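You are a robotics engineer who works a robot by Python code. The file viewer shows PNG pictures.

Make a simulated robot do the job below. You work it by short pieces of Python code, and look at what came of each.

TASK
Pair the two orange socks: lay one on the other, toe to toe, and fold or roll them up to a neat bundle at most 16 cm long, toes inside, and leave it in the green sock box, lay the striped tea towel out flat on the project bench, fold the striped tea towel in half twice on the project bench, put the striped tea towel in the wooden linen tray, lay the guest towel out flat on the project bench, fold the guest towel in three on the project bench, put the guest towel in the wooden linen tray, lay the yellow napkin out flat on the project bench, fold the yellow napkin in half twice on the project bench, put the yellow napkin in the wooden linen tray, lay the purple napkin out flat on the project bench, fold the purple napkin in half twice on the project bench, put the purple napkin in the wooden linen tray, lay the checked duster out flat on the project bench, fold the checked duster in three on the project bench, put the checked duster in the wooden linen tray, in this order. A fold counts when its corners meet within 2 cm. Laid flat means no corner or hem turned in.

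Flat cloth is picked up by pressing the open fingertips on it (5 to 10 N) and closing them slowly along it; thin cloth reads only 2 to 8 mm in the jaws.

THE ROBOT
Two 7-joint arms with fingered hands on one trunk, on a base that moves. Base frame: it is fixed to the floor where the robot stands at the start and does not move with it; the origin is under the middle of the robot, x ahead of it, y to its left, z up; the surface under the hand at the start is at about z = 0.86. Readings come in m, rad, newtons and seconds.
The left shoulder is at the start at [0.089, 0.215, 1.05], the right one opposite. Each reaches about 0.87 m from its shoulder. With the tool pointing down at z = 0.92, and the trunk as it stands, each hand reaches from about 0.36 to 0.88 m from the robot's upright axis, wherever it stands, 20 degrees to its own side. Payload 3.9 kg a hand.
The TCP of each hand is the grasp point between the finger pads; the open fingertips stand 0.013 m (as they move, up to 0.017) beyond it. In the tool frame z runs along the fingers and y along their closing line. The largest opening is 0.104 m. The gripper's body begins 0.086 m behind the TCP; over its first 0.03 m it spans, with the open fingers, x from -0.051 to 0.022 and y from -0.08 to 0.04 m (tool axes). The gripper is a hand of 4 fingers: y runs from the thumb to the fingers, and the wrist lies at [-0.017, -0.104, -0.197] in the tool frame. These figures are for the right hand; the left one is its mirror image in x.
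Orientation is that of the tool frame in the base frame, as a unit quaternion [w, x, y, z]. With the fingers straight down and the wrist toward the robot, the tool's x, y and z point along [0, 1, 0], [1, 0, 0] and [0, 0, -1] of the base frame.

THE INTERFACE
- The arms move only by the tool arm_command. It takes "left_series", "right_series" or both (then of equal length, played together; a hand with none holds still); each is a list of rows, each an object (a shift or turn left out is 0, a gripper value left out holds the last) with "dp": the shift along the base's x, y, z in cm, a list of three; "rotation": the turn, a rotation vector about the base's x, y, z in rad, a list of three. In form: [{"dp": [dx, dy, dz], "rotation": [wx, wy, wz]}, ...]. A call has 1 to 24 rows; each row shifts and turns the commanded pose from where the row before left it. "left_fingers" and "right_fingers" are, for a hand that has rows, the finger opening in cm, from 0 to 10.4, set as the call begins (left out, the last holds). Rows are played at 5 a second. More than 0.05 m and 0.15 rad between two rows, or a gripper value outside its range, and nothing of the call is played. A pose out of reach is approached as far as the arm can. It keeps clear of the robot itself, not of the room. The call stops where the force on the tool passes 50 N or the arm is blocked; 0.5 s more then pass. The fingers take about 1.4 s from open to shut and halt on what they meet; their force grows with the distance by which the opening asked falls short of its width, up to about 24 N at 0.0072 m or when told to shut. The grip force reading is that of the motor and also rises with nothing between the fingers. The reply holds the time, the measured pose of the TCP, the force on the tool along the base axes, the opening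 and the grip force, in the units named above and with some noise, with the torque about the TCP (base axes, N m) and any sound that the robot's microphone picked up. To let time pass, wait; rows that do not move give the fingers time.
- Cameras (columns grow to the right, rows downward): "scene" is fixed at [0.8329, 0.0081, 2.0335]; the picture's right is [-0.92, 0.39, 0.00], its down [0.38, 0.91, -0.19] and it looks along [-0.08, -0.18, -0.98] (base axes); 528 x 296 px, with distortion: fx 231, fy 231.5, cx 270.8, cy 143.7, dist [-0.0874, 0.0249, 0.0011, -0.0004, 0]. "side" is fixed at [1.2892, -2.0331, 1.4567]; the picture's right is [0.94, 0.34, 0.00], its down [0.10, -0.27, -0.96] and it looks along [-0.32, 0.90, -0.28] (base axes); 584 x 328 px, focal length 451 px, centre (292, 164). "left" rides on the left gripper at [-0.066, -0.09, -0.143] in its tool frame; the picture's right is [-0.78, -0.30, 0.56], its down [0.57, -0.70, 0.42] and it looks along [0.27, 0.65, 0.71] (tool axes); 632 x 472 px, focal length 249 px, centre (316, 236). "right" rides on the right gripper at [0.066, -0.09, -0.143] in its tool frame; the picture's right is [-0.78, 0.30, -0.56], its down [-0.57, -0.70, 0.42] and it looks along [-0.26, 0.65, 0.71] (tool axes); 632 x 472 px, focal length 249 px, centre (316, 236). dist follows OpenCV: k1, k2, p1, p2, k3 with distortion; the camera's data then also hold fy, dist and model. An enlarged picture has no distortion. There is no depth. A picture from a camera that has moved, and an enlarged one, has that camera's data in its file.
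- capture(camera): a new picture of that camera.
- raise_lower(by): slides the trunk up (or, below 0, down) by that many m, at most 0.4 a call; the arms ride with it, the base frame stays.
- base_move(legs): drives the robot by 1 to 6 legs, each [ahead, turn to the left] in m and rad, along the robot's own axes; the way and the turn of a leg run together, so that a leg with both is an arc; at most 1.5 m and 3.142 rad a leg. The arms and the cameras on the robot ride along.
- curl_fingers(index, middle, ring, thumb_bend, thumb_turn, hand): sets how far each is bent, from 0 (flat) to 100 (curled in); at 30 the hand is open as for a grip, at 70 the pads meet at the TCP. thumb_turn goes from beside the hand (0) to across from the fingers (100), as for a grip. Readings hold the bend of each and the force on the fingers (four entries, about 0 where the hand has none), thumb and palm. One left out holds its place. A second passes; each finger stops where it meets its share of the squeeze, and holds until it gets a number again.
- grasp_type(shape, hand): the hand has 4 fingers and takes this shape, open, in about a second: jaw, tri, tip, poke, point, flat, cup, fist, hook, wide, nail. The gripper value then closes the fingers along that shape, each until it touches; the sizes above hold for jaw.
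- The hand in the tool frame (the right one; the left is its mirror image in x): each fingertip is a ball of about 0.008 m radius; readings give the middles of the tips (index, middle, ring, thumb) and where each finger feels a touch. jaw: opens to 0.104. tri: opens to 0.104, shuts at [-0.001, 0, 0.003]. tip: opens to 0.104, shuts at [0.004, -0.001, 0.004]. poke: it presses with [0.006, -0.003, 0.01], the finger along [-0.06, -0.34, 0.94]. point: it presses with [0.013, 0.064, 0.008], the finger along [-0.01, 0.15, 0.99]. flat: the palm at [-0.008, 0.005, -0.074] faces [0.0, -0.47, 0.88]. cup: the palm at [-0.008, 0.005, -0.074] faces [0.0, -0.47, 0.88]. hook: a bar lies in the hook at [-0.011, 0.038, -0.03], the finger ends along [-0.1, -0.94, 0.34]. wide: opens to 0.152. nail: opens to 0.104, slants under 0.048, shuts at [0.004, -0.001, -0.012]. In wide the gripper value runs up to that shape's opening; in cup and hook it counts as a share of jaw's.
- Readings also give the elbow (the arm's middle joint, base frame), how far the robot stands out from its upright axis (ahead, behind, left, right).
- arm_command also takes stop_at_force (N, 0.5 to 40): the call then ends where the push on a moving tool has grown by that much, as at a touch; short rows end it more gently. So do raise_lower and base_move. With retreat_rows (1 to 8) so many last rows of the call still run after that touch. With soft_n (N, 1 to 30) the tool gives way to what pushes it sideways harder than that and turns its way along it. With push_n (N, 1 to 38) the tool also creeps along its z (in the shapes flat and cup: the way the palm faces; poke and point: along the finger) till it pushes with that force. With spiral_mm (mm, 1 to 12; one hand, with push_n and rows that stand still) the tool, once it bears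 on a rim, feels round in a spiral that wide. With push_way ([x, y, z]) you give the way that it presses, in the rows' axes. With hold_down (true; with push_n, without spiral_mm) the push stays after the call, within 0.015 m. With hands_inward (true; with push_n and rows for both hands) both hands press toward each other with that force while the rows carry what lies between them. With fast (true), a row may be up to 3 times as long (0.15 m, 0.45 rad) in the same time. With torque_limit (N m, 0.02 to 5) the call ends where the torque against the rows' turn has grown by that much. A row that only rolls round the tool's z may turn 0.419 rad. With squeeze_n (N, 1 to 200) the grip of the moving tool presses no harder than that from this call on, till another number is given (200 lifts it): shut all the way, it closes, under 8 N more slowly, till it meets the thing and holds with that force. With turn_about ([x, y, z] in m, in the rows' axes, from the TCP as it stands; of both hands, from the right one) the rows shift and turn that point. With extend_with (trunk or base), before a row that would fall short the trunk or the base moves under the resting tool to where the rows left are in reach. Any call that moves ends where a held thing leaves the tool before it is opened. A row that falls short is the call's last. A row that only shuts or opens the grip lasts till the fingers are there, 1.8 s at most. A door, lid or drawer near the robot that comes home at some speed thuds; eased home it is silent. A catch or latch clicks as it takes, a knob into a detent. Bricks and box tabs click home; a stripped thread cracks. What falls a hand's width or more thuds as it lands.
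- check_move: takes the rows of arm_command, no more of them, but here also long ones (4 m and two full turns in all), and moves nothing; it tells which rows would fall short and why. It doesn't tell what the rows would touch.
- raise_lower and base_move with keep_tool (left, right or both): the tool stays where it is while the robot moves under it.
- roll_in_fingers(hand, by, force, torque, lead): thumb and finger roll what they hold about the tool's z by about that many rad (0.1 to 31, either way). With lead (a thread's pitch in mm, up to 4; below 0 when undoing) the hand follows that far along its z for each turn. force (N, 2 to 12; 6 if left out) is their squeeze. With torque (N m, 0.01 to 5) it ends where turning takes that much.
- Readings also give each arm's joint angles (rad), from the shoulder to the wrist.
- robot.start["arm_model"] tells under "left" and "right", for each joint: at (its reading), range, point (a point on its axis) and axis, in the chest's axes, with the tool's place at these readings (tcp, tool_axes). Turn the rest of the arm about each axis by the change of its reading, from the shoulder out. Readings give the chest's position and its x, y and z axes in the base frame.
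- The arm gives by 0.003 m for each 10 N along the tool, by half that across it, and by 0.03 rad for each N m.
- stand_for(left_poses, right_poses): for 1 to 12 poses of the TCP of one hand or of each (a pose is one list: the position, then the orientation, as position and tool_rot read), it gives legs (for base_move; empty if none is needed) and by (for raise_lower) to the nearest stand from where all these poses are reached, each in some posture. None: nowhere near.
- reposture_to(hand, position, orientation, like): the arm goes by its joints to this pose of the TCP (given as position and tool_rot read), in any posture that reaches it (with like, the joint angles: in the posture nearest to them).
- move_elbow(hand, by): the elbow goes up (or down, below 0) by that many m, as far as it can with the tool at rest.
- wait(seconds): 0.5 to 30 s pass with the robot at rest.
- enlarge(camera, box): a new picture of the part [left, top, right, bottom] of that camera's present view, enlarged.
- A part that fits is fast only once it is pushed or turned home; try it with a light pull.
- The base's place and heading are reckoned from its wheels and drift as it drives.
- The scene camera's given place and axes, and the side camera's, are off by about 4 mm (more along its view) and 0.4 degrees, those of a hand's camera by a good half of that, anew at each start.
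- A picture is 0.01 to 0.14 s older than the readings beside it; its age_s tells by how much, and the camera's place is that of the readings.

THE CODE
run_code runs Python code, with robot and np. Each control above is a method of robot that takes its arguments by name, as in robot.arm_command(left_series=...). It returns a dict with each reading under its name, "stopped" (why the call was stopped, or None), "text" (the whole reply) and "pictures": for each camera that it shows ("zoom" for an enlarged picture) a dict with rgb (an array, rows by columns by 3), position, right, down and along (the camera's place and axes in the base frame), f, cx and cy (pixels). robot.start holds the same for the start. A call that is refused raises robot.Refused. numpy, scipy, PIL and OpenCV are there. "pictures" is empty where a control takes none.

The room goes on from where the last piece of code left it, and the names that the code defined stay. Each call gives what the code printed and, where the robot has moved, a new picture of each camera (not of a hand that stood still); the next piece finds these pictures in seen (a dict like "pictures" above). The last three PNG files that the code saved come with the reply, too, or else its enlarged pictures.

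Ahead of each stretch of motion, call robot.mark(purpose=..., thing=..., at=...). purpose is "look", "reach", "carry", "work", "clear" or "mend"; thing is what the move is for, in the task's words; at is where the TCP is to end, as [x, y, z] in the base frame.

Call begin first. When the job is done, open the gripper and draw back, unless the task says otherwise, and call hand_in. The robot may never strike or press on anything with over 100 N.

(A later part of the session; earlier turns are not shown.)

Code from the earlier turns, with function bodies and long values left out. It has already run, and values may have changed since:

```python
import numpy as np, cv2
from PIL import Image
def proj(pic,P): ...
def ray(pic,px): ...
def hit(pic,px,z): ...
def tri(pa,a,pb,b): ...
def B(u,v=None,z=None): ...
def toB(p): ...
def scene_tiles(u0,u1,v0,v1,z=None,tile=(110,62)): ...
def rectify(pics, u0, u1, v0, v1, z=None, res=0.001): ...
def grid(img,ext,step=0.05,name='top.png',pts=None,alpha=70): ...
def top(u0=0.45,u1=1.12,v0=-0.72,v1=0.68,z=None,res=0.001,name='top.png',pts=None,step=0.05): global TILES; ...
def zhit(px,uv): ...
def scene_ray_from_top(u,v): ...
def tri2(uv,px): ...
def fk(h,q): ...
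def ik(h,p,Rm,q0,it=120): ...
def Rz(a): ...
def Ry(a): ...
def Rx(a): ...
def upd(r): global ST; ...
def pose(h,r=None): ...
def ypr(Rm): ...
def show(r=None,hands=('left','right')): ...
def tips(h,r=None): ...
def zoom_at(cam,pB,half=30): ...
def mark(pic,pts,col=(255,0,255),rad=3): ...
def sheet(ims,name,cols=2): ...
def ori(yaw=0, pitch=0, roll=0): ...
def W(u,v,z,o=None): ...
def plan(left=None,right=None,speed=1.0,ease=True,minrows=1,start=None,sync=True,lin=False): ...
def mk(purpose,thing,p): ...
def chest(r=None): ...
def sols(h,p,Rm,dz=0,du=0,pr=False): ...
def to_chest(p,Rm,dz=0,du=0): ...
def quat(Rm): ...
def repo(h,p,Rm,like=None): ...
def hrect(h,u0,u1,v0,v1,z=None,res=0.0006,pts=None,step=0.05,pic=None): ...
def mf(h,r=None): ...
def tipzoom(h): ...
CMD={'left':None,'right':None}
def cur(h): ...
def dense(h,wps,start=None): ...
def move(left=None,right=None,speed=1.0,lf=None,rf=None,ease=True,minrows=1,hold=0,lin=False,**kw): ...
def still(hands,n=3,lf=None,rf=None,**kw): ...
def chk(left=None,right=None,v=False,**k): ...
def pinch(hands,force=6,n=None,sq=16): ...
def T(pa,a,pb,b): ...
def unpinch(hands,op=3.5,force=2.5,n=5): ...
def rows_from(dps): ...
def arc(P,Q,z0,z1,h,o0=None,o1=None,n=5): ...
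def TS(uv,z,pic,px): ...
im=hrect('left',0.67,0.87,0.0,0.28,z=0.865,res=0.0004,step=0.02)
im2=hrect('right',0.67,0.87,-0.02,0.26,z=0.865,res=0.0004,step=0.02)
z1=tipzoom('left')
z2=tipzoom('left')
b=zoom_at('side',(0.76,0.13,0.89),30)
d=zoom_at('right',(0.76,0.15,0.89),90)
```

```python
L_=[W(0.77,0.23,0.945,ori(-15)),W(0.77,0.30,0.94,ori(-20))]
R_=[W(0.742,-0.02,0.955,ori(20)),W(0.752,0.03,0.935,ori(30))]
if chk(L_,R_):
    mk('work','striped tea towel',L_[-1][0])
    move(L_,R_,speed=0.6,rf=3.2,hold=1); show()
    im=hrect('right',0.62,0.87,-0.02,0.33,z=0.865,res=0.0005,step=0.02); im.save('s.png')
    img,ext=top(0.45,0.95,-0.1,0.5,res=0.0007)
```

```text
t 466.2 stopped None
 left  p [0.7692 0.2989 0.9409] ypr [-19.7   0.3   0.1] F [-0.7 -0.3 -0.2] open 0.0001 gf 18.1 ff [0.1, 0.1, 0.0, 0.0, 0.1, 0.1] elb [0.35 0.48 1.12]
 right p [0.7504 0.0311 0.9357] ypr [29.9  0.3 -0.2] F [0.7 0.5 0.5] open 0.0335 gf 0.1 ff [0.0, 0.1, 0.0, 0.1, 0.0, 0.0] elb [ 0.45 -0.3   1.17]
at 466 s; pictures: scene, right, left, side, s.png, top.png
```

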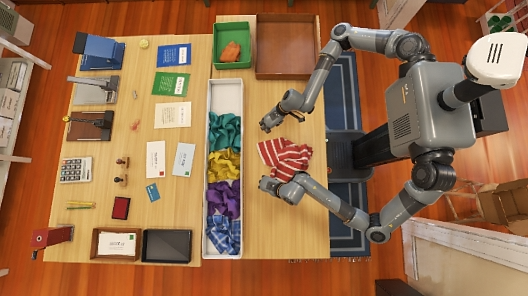

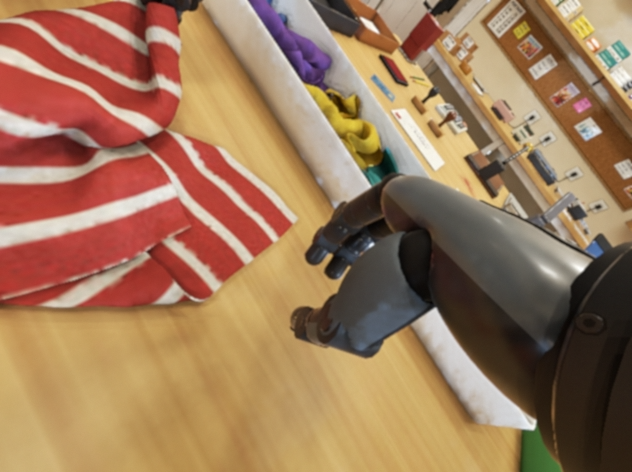

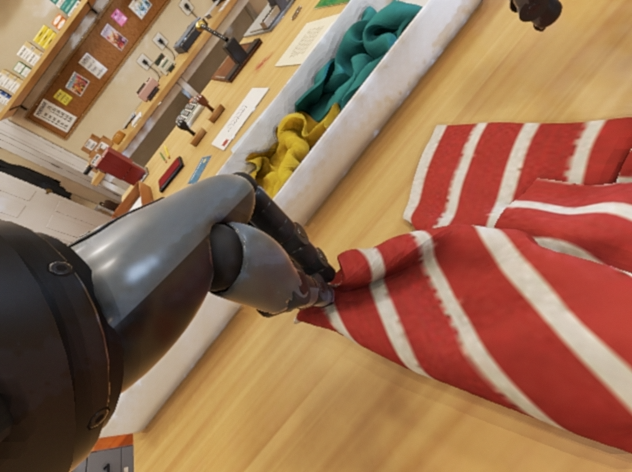

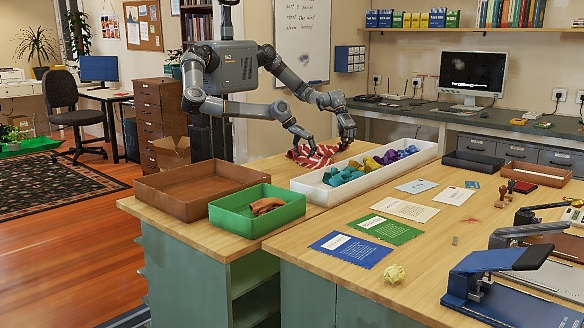

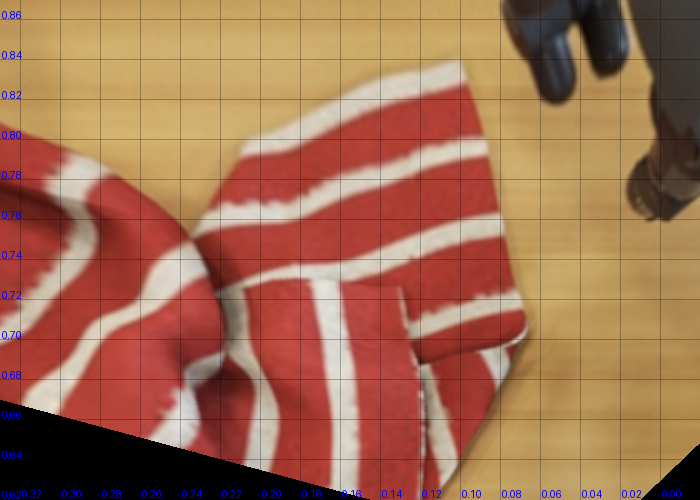

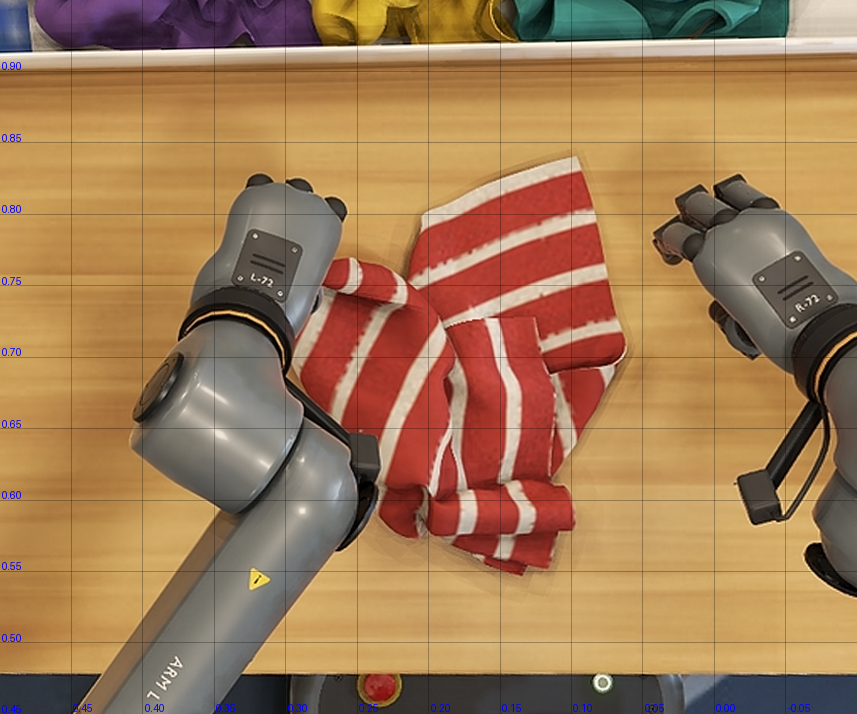

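```python
R_=[W(0.79,0.10,0.915,ori(5)),W(0.798,0.118,0.89,ori(0)),W(0.798,0.119,0.879)]
if chk(None,R_):
    mk('reach','striped tea towel',(0.798,0.119,0.875))
    move(None,R_,speed=0.7); show(hands=('right',))
    pinch(['right'],7)
    z1=tipzoom('right')
    mk('work','striped tea towel',(0.77,0.03,0.97))
    move([W(0.76,0.30,0.98,ori(-10))],[W(0.79,0.10,0.92),W(0.76,0.03,0.98)],speed=0.6,squeeze_n=18,hold=1)
    show()
    z2=tipzoom('right'); b=zoom_at('side',(0.74,0.15,0.93),50); d=zoom_at('scene',(0.72,0.16,0.92),60)
    sheet([Image.fromarray(z['rgb']) for z in (z1,z2,b,d)],'s.png')
```

```text
t 467.9 stopped None
 right p [0.7987 0.1187 0.8805] ypr [ 0.2 -0.1 -0.1] F [ 0.9 -0.2  0.1] open 0.0335 gf 0.1 ff [0.0, 0.0, 0.1, 0.0, 0.0, 0.1] elb [ 0.48 -0.16  1.13]
pinch [('right', np.float64(0.8731), 0.0001, 7.0, [-0.4, 0.2, 7.2])]
t 473.3 stopped None
 left  p [0.7602 0.3016 0.9781] ypr [-9.9  0.5  0.5] F [-0.3 -0.1  0.4] open 0.0001 gf 17.7 ff [0.0, 0.1, 0.0, 0.0, 0.1, 0.0] elb [0.34 0.48 1.12]
 right p [0.7587 0.0268 0.9793] ypr [-0.1 -0.2  0.1] F [ 0.  -0.5 -0.1] open 0.0001 gf 18.0 ff [0.0, 0.0, 0.0, 0.1, 0.1, 0.1] elb [ 0.45 -0.27  1.14]
at 474 s; pictures: scene, right, left, side, s.png
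```

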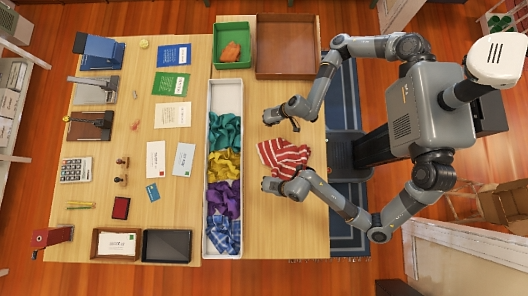

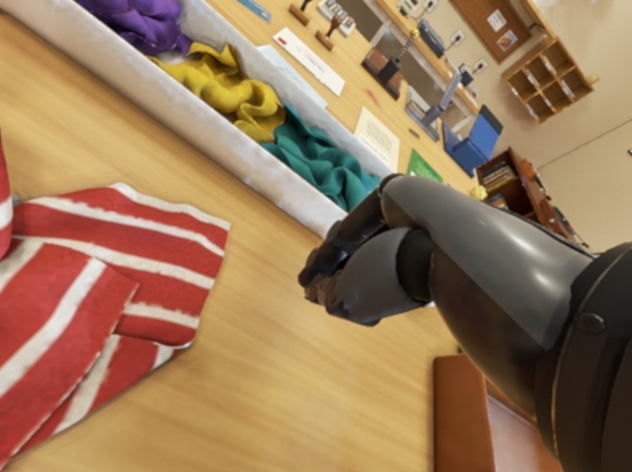

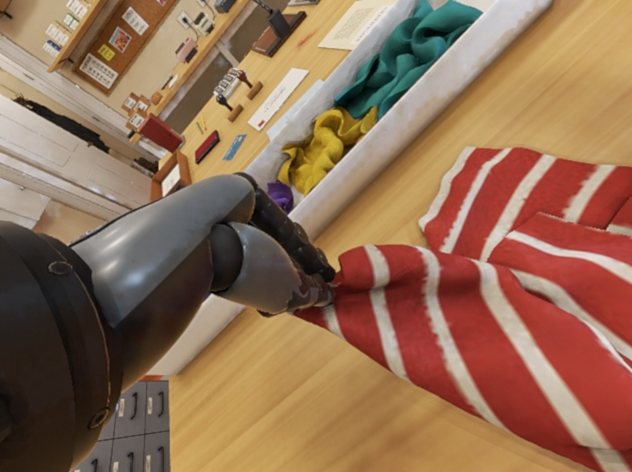

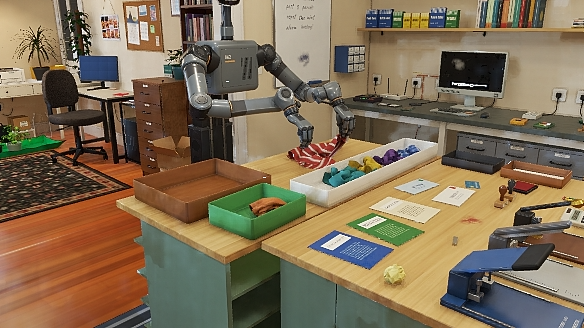

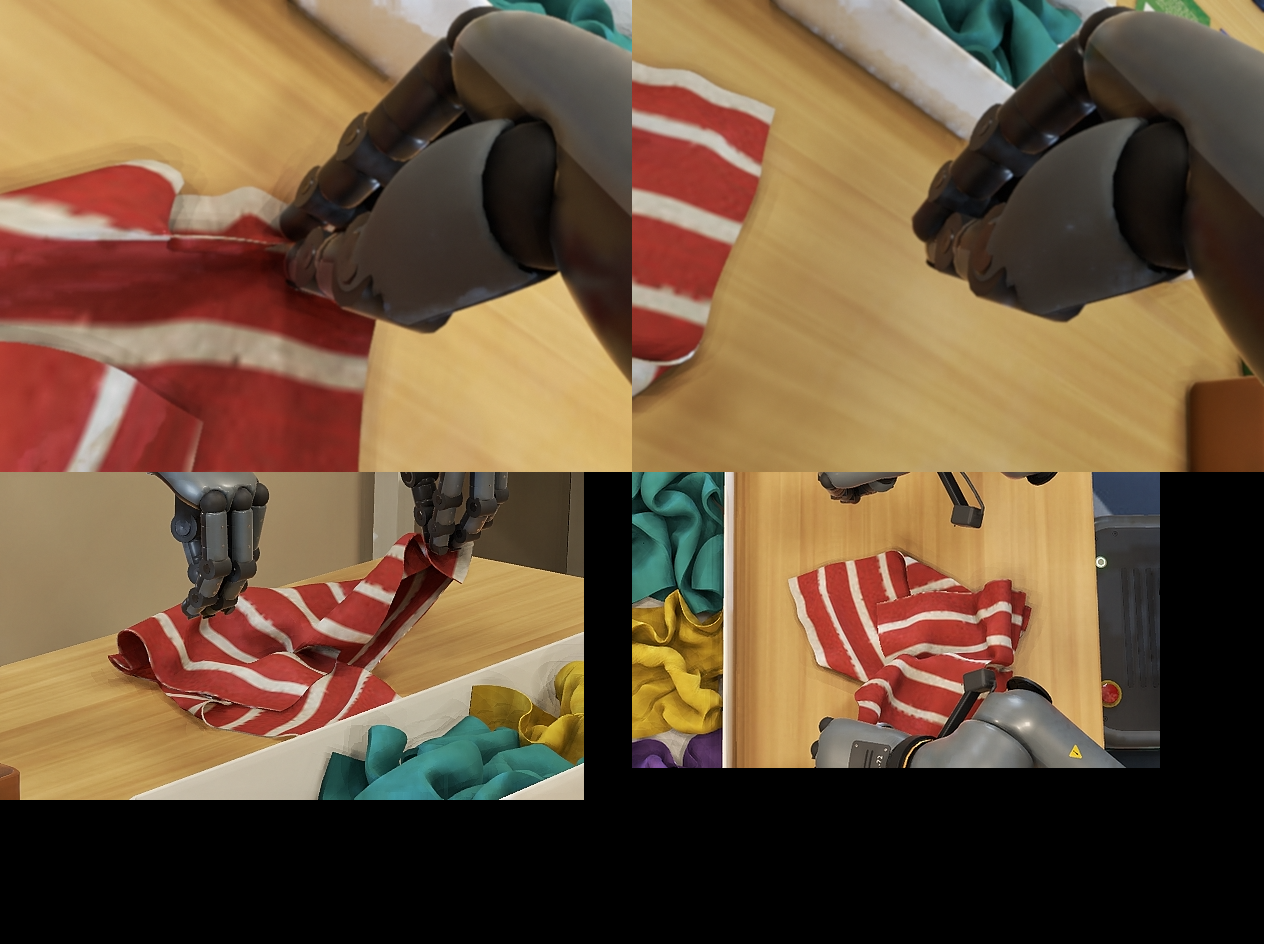

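```python
im=hrect('right',0.68,0.87,0.03,0.27,z=0.863,res=0.0003,step=0.02)
d=zoom_at('right',(0.79,0.13,0.863),60); d2=zoom_at('left',(0.79,0.13,0.863),60)
sheet([im,Image.fromarray(d['rgb']),Image.fromarray(d2['rgb']),Image.fromarray(z1['rgb'])],'s.png')
for px in [(135,160),(175,195),(245,187),(285,205),(170,235),(283,243)]:
    print(px,np.round(toB(hit(z1,px,0.863)),3),np.round(toB(hit(z1,px,0.875)),3))
```

```text
(135, 160) [0.792 0.186 0.863] [0.785 0.186 0.875]
(175, 195) [0.789 0.169 0.863] [0.782 0.17  0.875]
(245, 187) [0.806 0.149 0.863] [0.799 0.152 0.875]
(285, 205) [0.809 0.132 0.863] [0.801 0.137 0.875]
(170, 235) [0.776 0.164 0.863] [0.771 0.166 0.875]
(283, 243) [0.796 0.128 0.863] [0.789 0.132 0.875]
at 477 s; pictures: s.png
```

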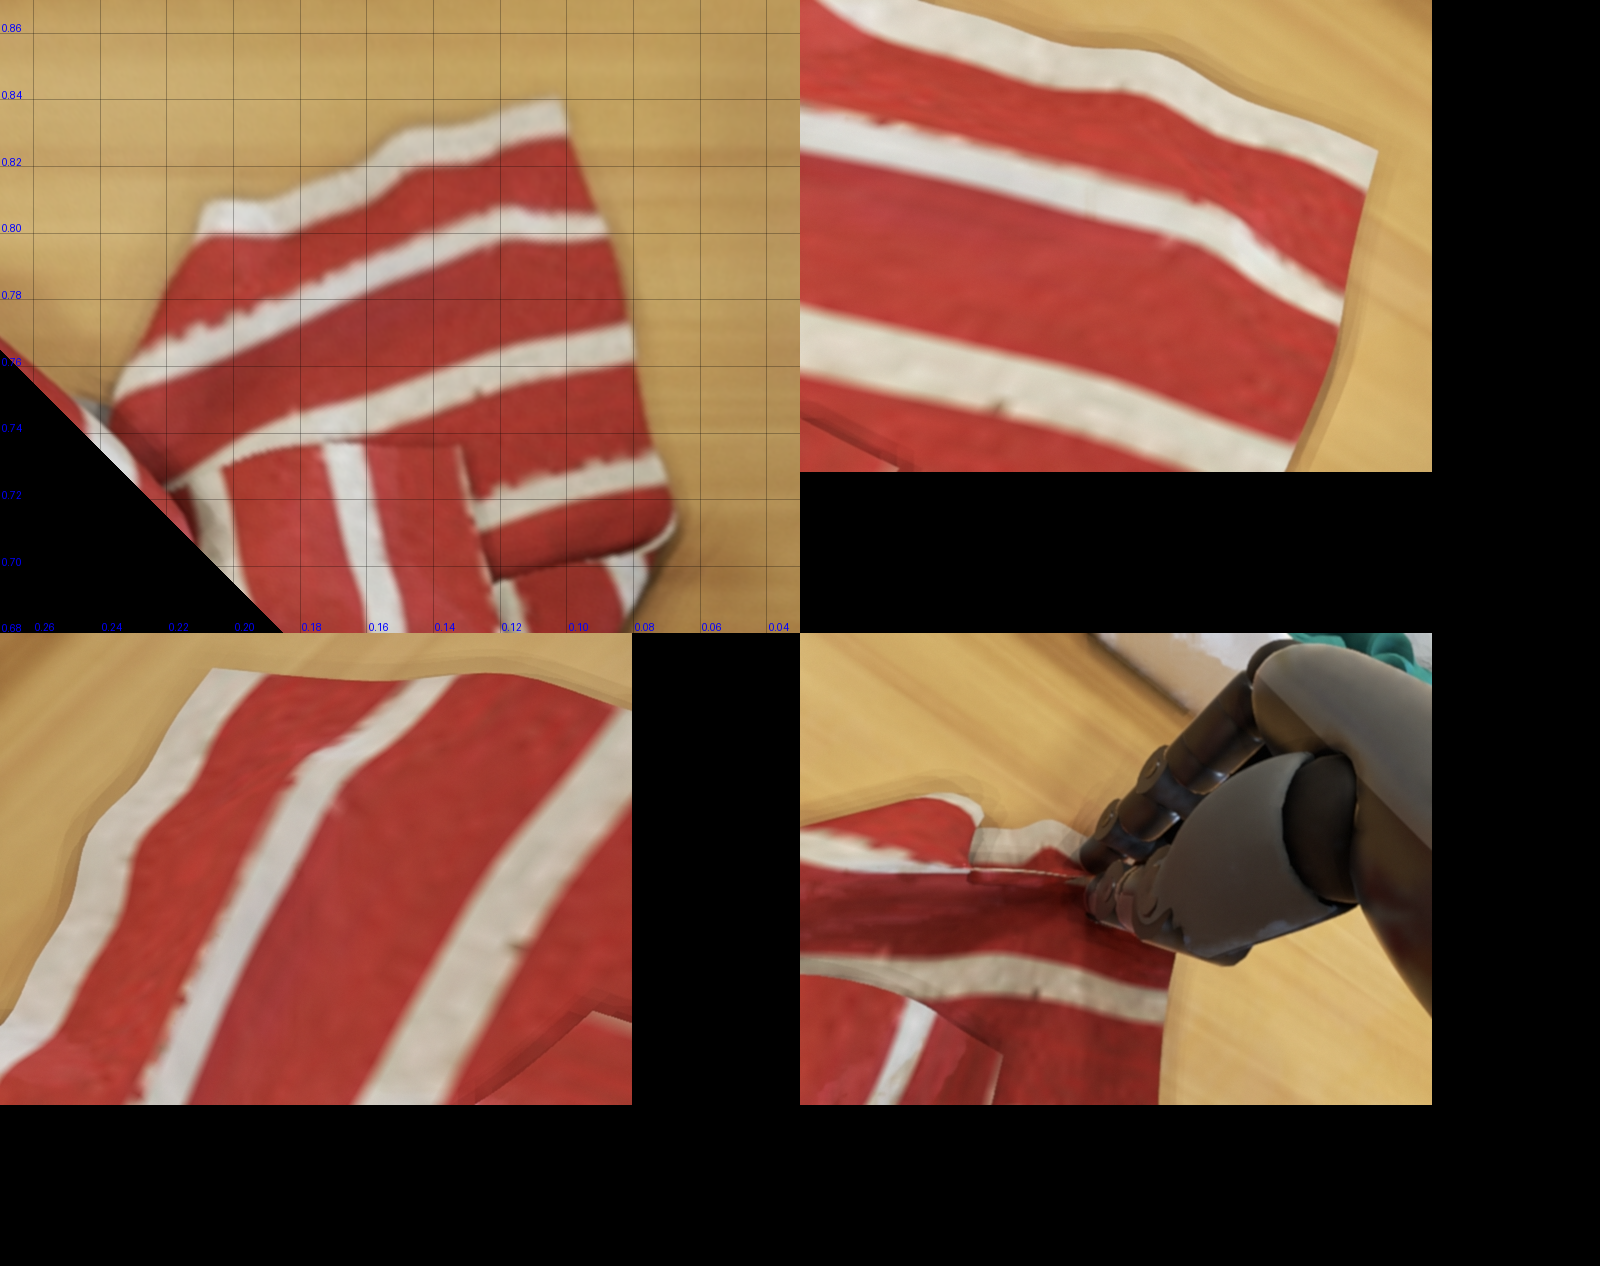

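```python
R_=[W(0.787,0.095,0.915,ori(13)),W(0.795,0.111,0.89,ori(15)),W(0.7954,0.112,0.878)]
if chk(None,R_):
    mk('mend','striped tea towel',(0.795,0.112,0.875))
    move(None,R_,speed=0.8,rf=4.6); show(hands=('right',))
    pinch(['right'],7)
    z1=tipzoom('right')
    mk('work','striped tea towel',(0.785,0.09,0.925))
    move(None,[W(0.785,0.09,0.925)],speed=0.6,squeeze_n=18,minrows=3,hold=1)
    show()
    z2=tipzoom('right'); b=zoom_at('side',(0.78,0.10,0.91),30); d=zoom_at('left',(0.78,0.10,0.91),70)
    sheet([Image.fromarray(z['rgb']) for z in (z1,z2,b,d)],'s.png')
```

```text
t 480.4 stopped None
 right p [0.7953 0.1122 0.878 ] ypr [15.  -0.  -0.2] F [-0.6 -0.   0.1] open 0.0463 gf 0.0 ff [0.0, 0.1, 0.1, 0.0, 0.0, 0.1] elb [ 0.47 -0.19  1.13]
pinch [('right', np.float64(0.8731), 0.0003, 6.8, [-1.1, -0.1, 7.4])]
t 485.2 stopped None
 left  p [0.7595 0.3016 0.9766] ypr [-9.9  0.5  0.5] F [ 0.   0.2 -0.8] open 0.0001 gf 18.4 ff [0.1, 0.0, 0.0, 0.1, 0.1, 0.0] elb [0.34 0.48 1.12]
 right p [0.7855 0.0898 0.9248] ypr [15.  -0.2  0. ] F [-0.4  0.1 -1.2] open 0.0003 gf 18.4 ff [0.0, 0.0, 0.0, 0.0, 0.0, 0.1] elb [ 0.47 -0.22  1.14]
at 485 s; pictures: scene, right, side, s.png
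```

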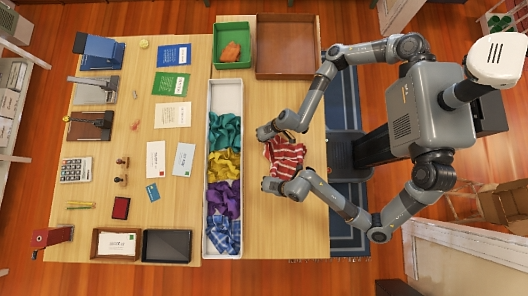

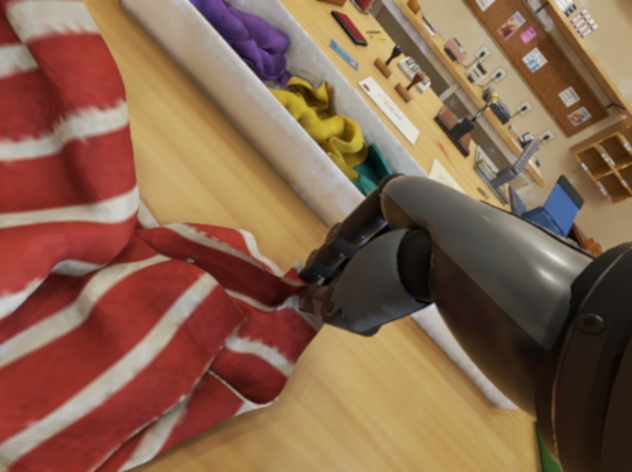

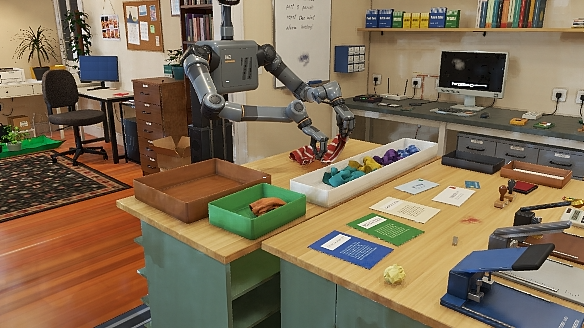

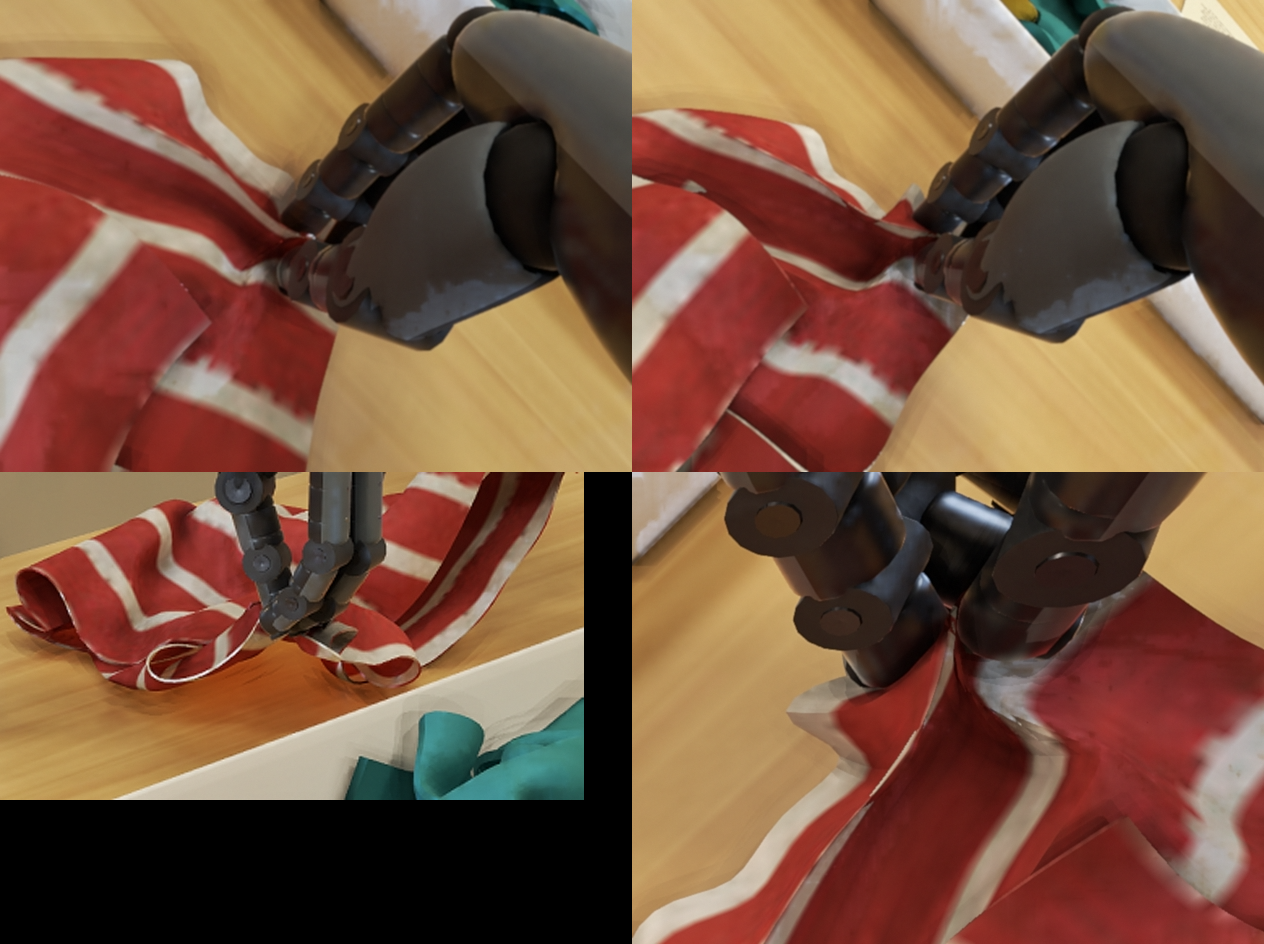

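```python
L_=[W(0.745,0.295,1.06,ori(-5)),W(0.73,0.28,1.20,ori(0))]
R_=[W(0.755,0.02,1.04,ori(8)),W(0.73,-0.02,1.20,ori(0))]
if chk(L_,R_):
    mk('work','striped tea towel',L_[-1][0])
    move(L_,R_,speed=0.55,hold=3); show()
    a=zoom_at('scene',(0.72,0.13,1.1),75); b=zoom_at('side',(0.72,0.13,1.06),75)
    sheet([Image.fromarray(z['rgb']) for z in (a,b)],'s.png')
```

```text
t 488.7 stopped None
 left  p [0.7306 0.2815 1.2007] ypr [ 0.   0.  -0.3] F [-0.3 -0.6  0.6] open 0.0001 gf 18.1 ff [0.0, 0.0, 0.1, 0.0, 0.0, 0.0] elb [0.42 0.48 1.17]
 right p [ 0.7294 -0.0187  1.1976] ypr [ 0.2  0.1 -0.2] F [-1.1  0.5 -0.2] open 0.0003 gf 17.5 ff [0.0, 0.0, 0.0, 0.0, 0.0, 0.0] elb [ 0.48 -0.31  1.22]
at 489 s; pictures: scene, right, left, side, s.png
```

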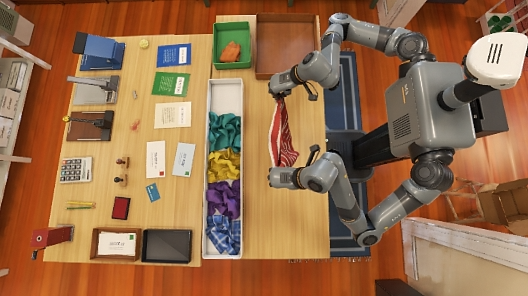

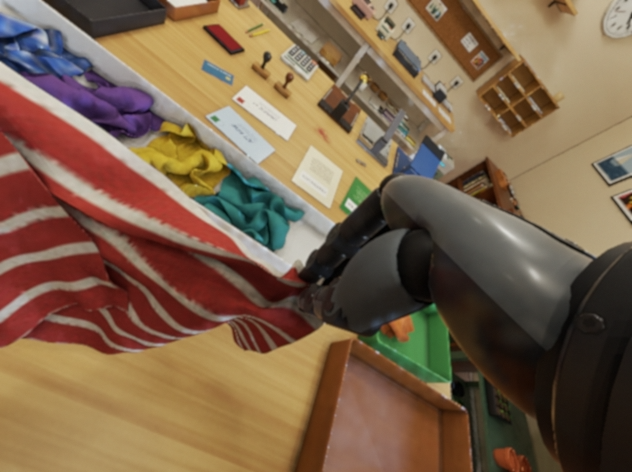

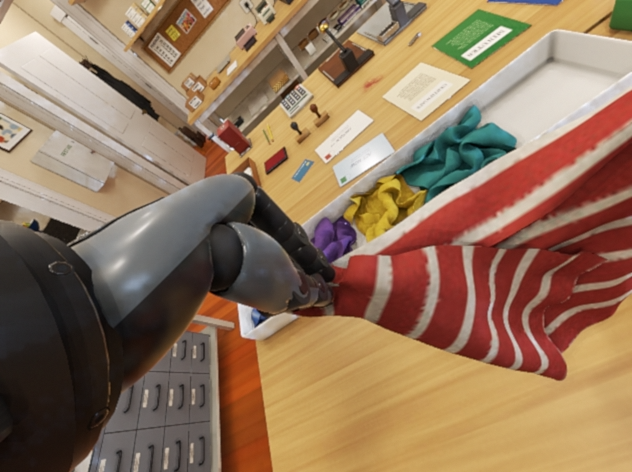

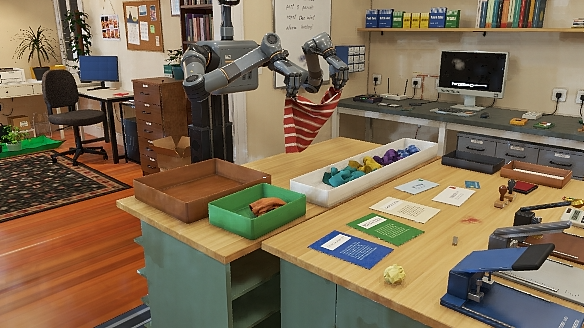

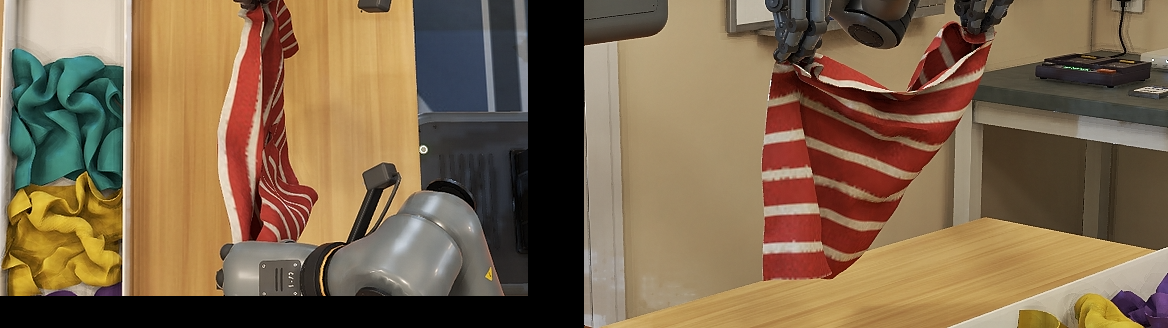

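```python
c=robot.enlarge(camera='left',box=[380,190,632,400])['pictures']['zoom']; d=robot.enlarge(camera='right',box=[0,130,300,380])['pictures']['zoom']
a=zoom_at('scene',(0.70,0.13,1.05),36); b=zoom_at('side',(0.72,0.15,1.08),48)
sheet([Image.fromarray(z['rgb']) for z in (c,d,a,b)],'s.png')
```

```text
at 491 s; pictures: s.png
```

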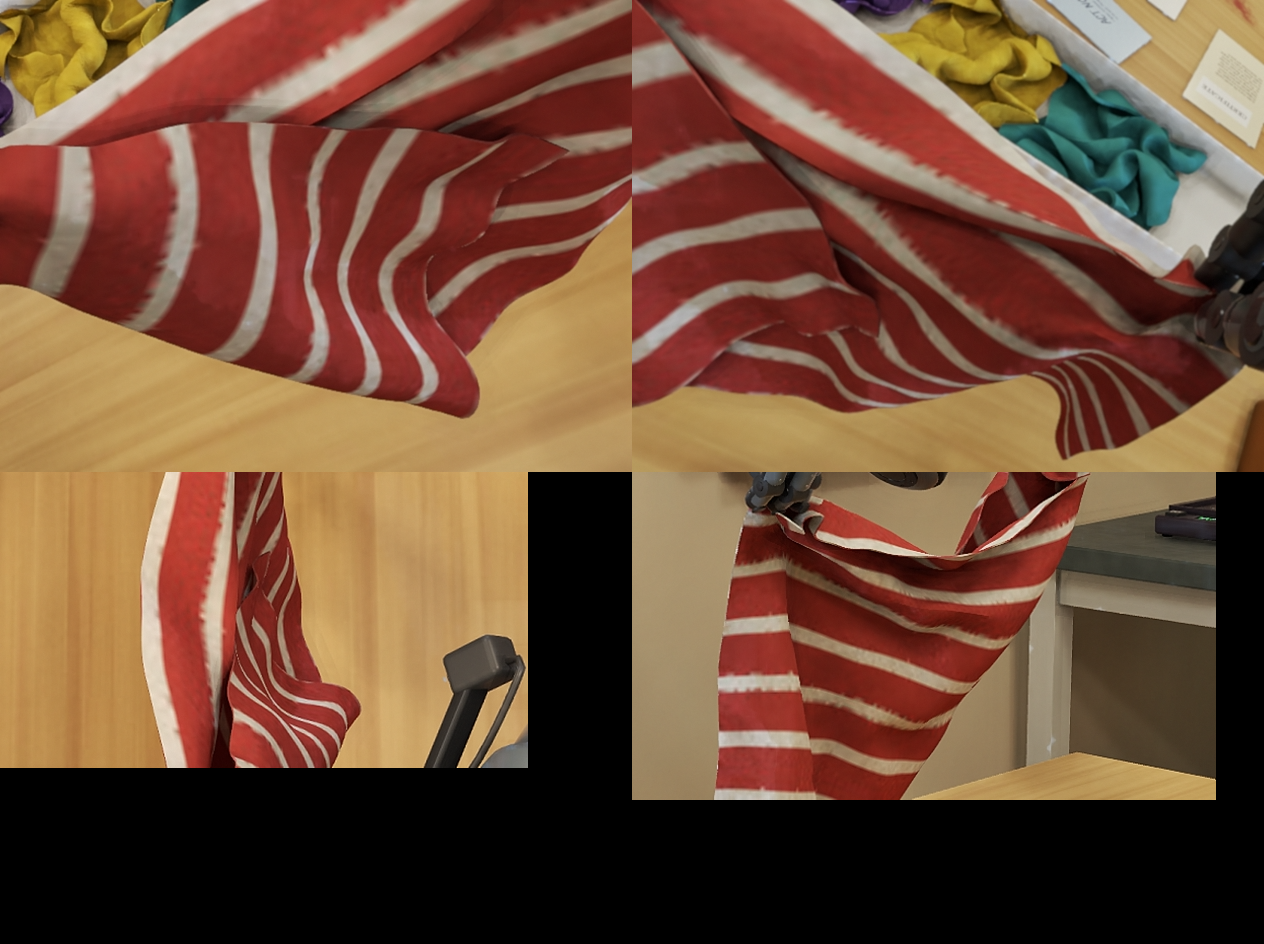

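```python
print(T(c,(568,150),d,(246,335)),T(c,(568,150),d,(238,293)),T(c,(530,138),d,(238,293)),T(c,(475,412),a,(358,242)))
p=T(c,(568,150),d,(246,335))[0]
c3=zoom_at('left',p,30); d3=zoom_at('right',p,35); a3=zoom_at('scene',p,22); b3=zoom_at('side',(0.72,0.1,1.0),40)
sheet([Image.fromarray(z['rgb']) for z in (c3,d3,a3,b3)],'s.png')
```

```text
(array([0.697, 0.083, 1.034]), np.float64(0.0036)) (array([0.698, 0.095, 1.064]), np.float64(0.0104)) (array([0.705, 0.096, 1.055]), np.float64(0.0016)) (array([0.634, 0.162, 0.925]), np.float64(0.0042))
at 491 s; pictures: s.png
```

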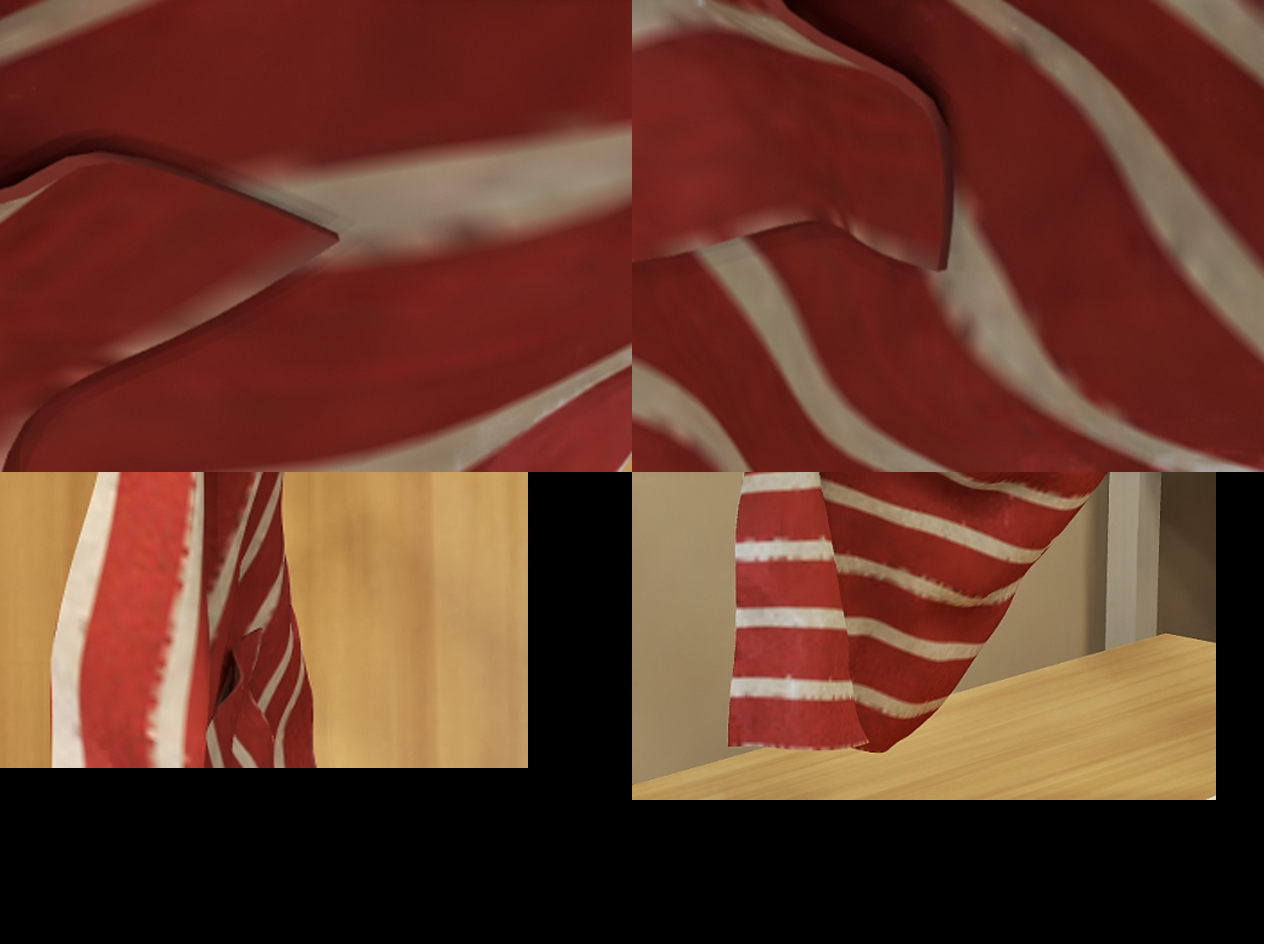

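```python
L_=[W(0.73,0.305,1.20,ori(10))]; R_=[W(0.73,-0.04,1.20,ori(0))]
if chk(L_,R_):
    mk('work','striped tea towel',L_[-1][0])
    move(L_,R_,speed=0.4,hold=5,minrows=4); show(); print(mf('left'),mf('right'))
    a=zoom_at('scene',(0.72,0.13,1.1),75); b=zoom_at('side',(0.72,0.13,1.06),75)
    sheet([Image.fromarray(z['rgb']) for z in (a,b)],'s.png')
```

```text
t 493.3 stopped None
 left  p [0.73   0.3047 1.2004] ypr [10.  -0.1 -0.4] F [-0.1 -0.9 -0.2] open 0.0001 gf 18.1 ff [0.1, 0.0, 0.0, 0.0, 0.1, 0.1] elb [0.42 0.49 1.18]
 right p [ 0.73   -0.0402  1.2004] ypr [-0.3  0.2 -0. ] F [-1.1  0.4  0.5] open 0.0003 gf 17.7 ff [0.0, 0.0, 0.1, 0.0, 0.0, 0.1] elb [ 0.47 -0.32  1.23]
[ 0.2 -0.1 -0.3] [ 0.1  0.4 -0.4]
at 494 s; pictures: scene, right, left, side, s.png
```

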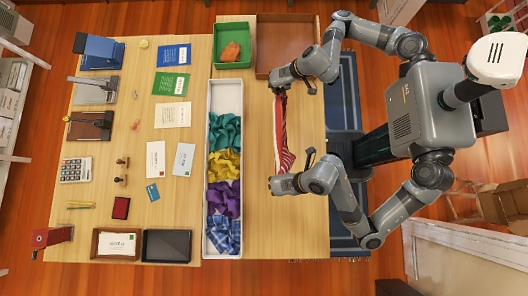

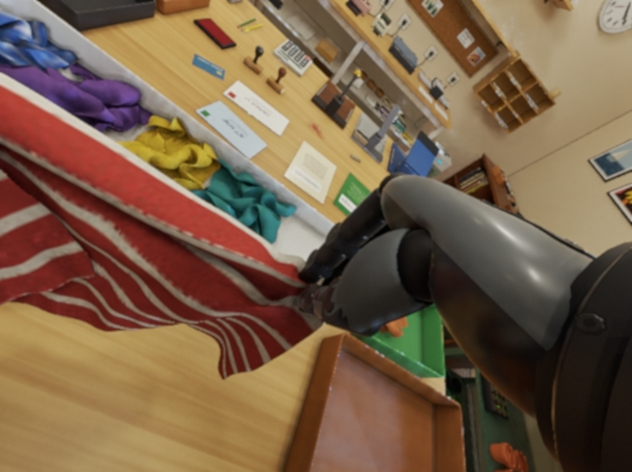

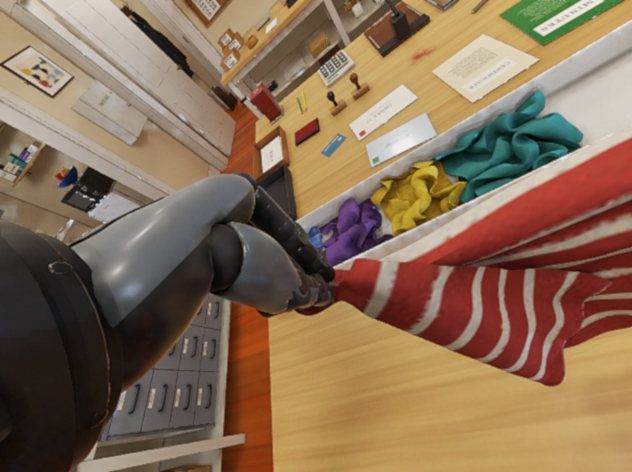

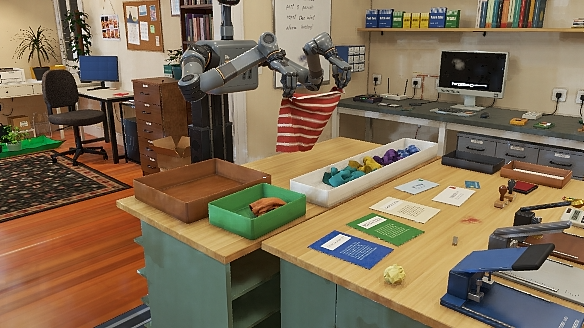

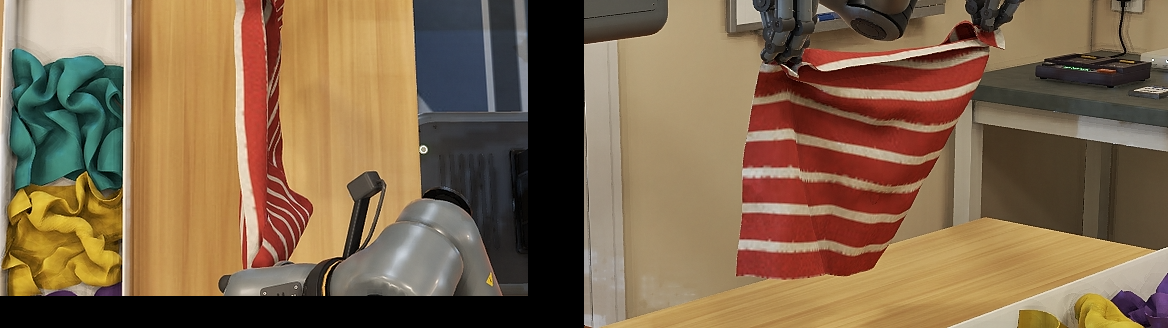

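```python
mk('work','striped tea towel',(0.65,0.295,1.19))
r=upd(robot.base_move(legs=[[-0.08,0]])); CMD['left']=CMD['right']=None; print(r['stopped'],r['robot x, y, heading'])
show()
pl=pose('left')[0]; pr=pose('right')[0]
L_=[W(pl[0]-0.01,0.295,1.195,ori(-70))]; R_=[W(pr[0]-0.01,-0.035,1.195,ori(0))]
if chk(L_,R_):
    move(L_,R_,speed=0.9,hold=3); show(); print(mf('left'),mf('right'))
    a=zoom_at('scene',(0.65,0.13,1.1),75); b=zoom_at('side',(0.65,0.13,1.06),75)
    sheet([Image.fromarray(z['rgb']) for z in (a,b)],'s.png')
```

```text
None [0.1123, 0.0314, -0.399]
t 495.7 stopped None
 left  p [0.6489 0.3058 1.2025] ypr [10.  -0.2 -0.5] F [-0.3 -0.5 -0.9] open 0.0001 gf 17.9 ff [0.0, 0.1, 0.0, 0.1, 0.1, 0.0] elb [0.34 0.49 1.18]
 right p [ 0.6495 -0.0404  1.2007] ypr [-0.3  0.1 -0.1] F [ 0.2  0.5 -0.5] open 0.0003 gf 17.7 ff [0.0, 0.0, 0.0, 0.0, 0.1, 0.0] elb [ 0.39 -0.33  1.22]
t 499.2 stopped None
 left  p [0.6411 0.2934 1.1982] ypr [-70.3  -0.1   0.1] F [ 0.3 -0.1  0.2] open 0.0001 gf 18.0 ff [0.1, 0.0, 0.0, 0.0, 0.0, 0.0] elb [0.34 0.49 1.19]
 right p [ 0.6393 -0.0355  1.1996] ypr [-0.3  0.   0. ] F [ 0.   0.7 -0.5] open 0.0003 gf 18.1 ff [0.1, 0.0, 0.1, 0.1, 0.1, 0.1] elb [ 0.39 -0.32  1.22]
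[-0.3 -0.5 -0. ] [-0.1  0.2 -0.2]
at 500 s; pictures: scene, right, left, side, s.png
```

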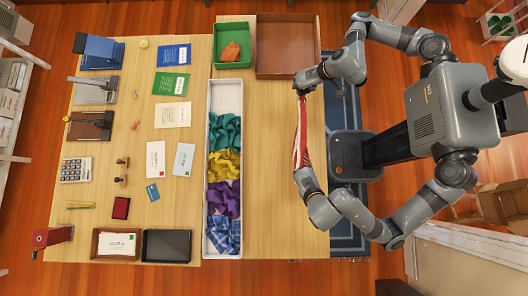

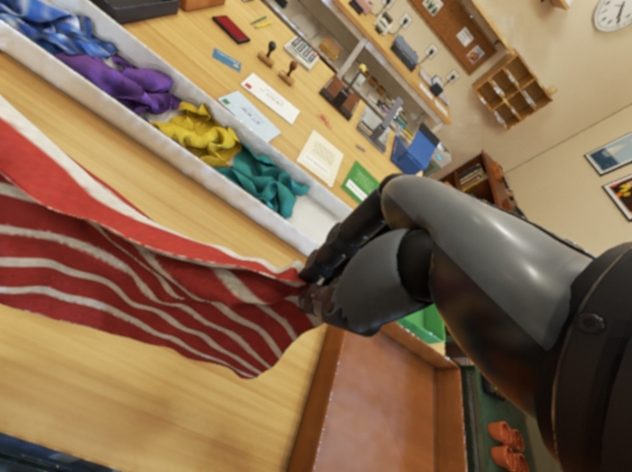

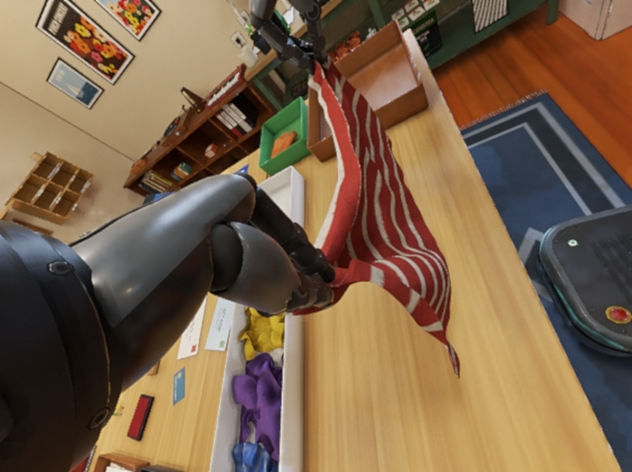

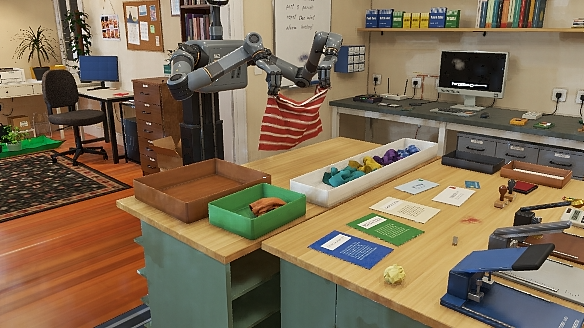

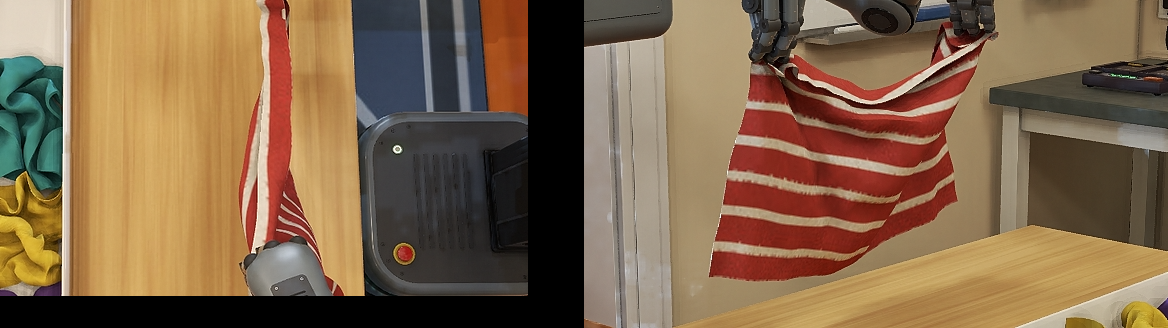

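```python
path=[(0.60,1.18),(0.575,1.14),(0.60,1.09),(0.66,1.03),(0.74,0.955),(0.80,0.905),(0.825,0.885)]
L_=[W(u,0.305,z,ori(-70)) for u,z in path]; R_=[W(u,-0.04,z,ori(0)) for u,z in path]
if chk(L_,R_):
    mk('work','striped tea towel',L_[-1][0])
    move(L_,R_,speed=0.5,hold=2); show(); print(mf('left'),mf('right'))
    img,ext=top(0.45,0.95,-0.2,0.5,res=0.0007)
    z1=tipzoom('left'); z2=tipzoom('right'); b=zoom_at('side',(0.72,0.13,0.88),70)
    sheet([Image.fromarray(z['rgb']) for z in (z1,z2,b)],'s.png')
```

```text
12 rows: left hand would fall short: row 11, 12 (row 11: the arm is stretched; short by 0.028 m and 0.0 rad; the last pose is in reach with the trunk moved by -0.15 m; with extend_with the robot looks for a place from which the rows are in reach)
at 502 s; pictures: scene, side
```

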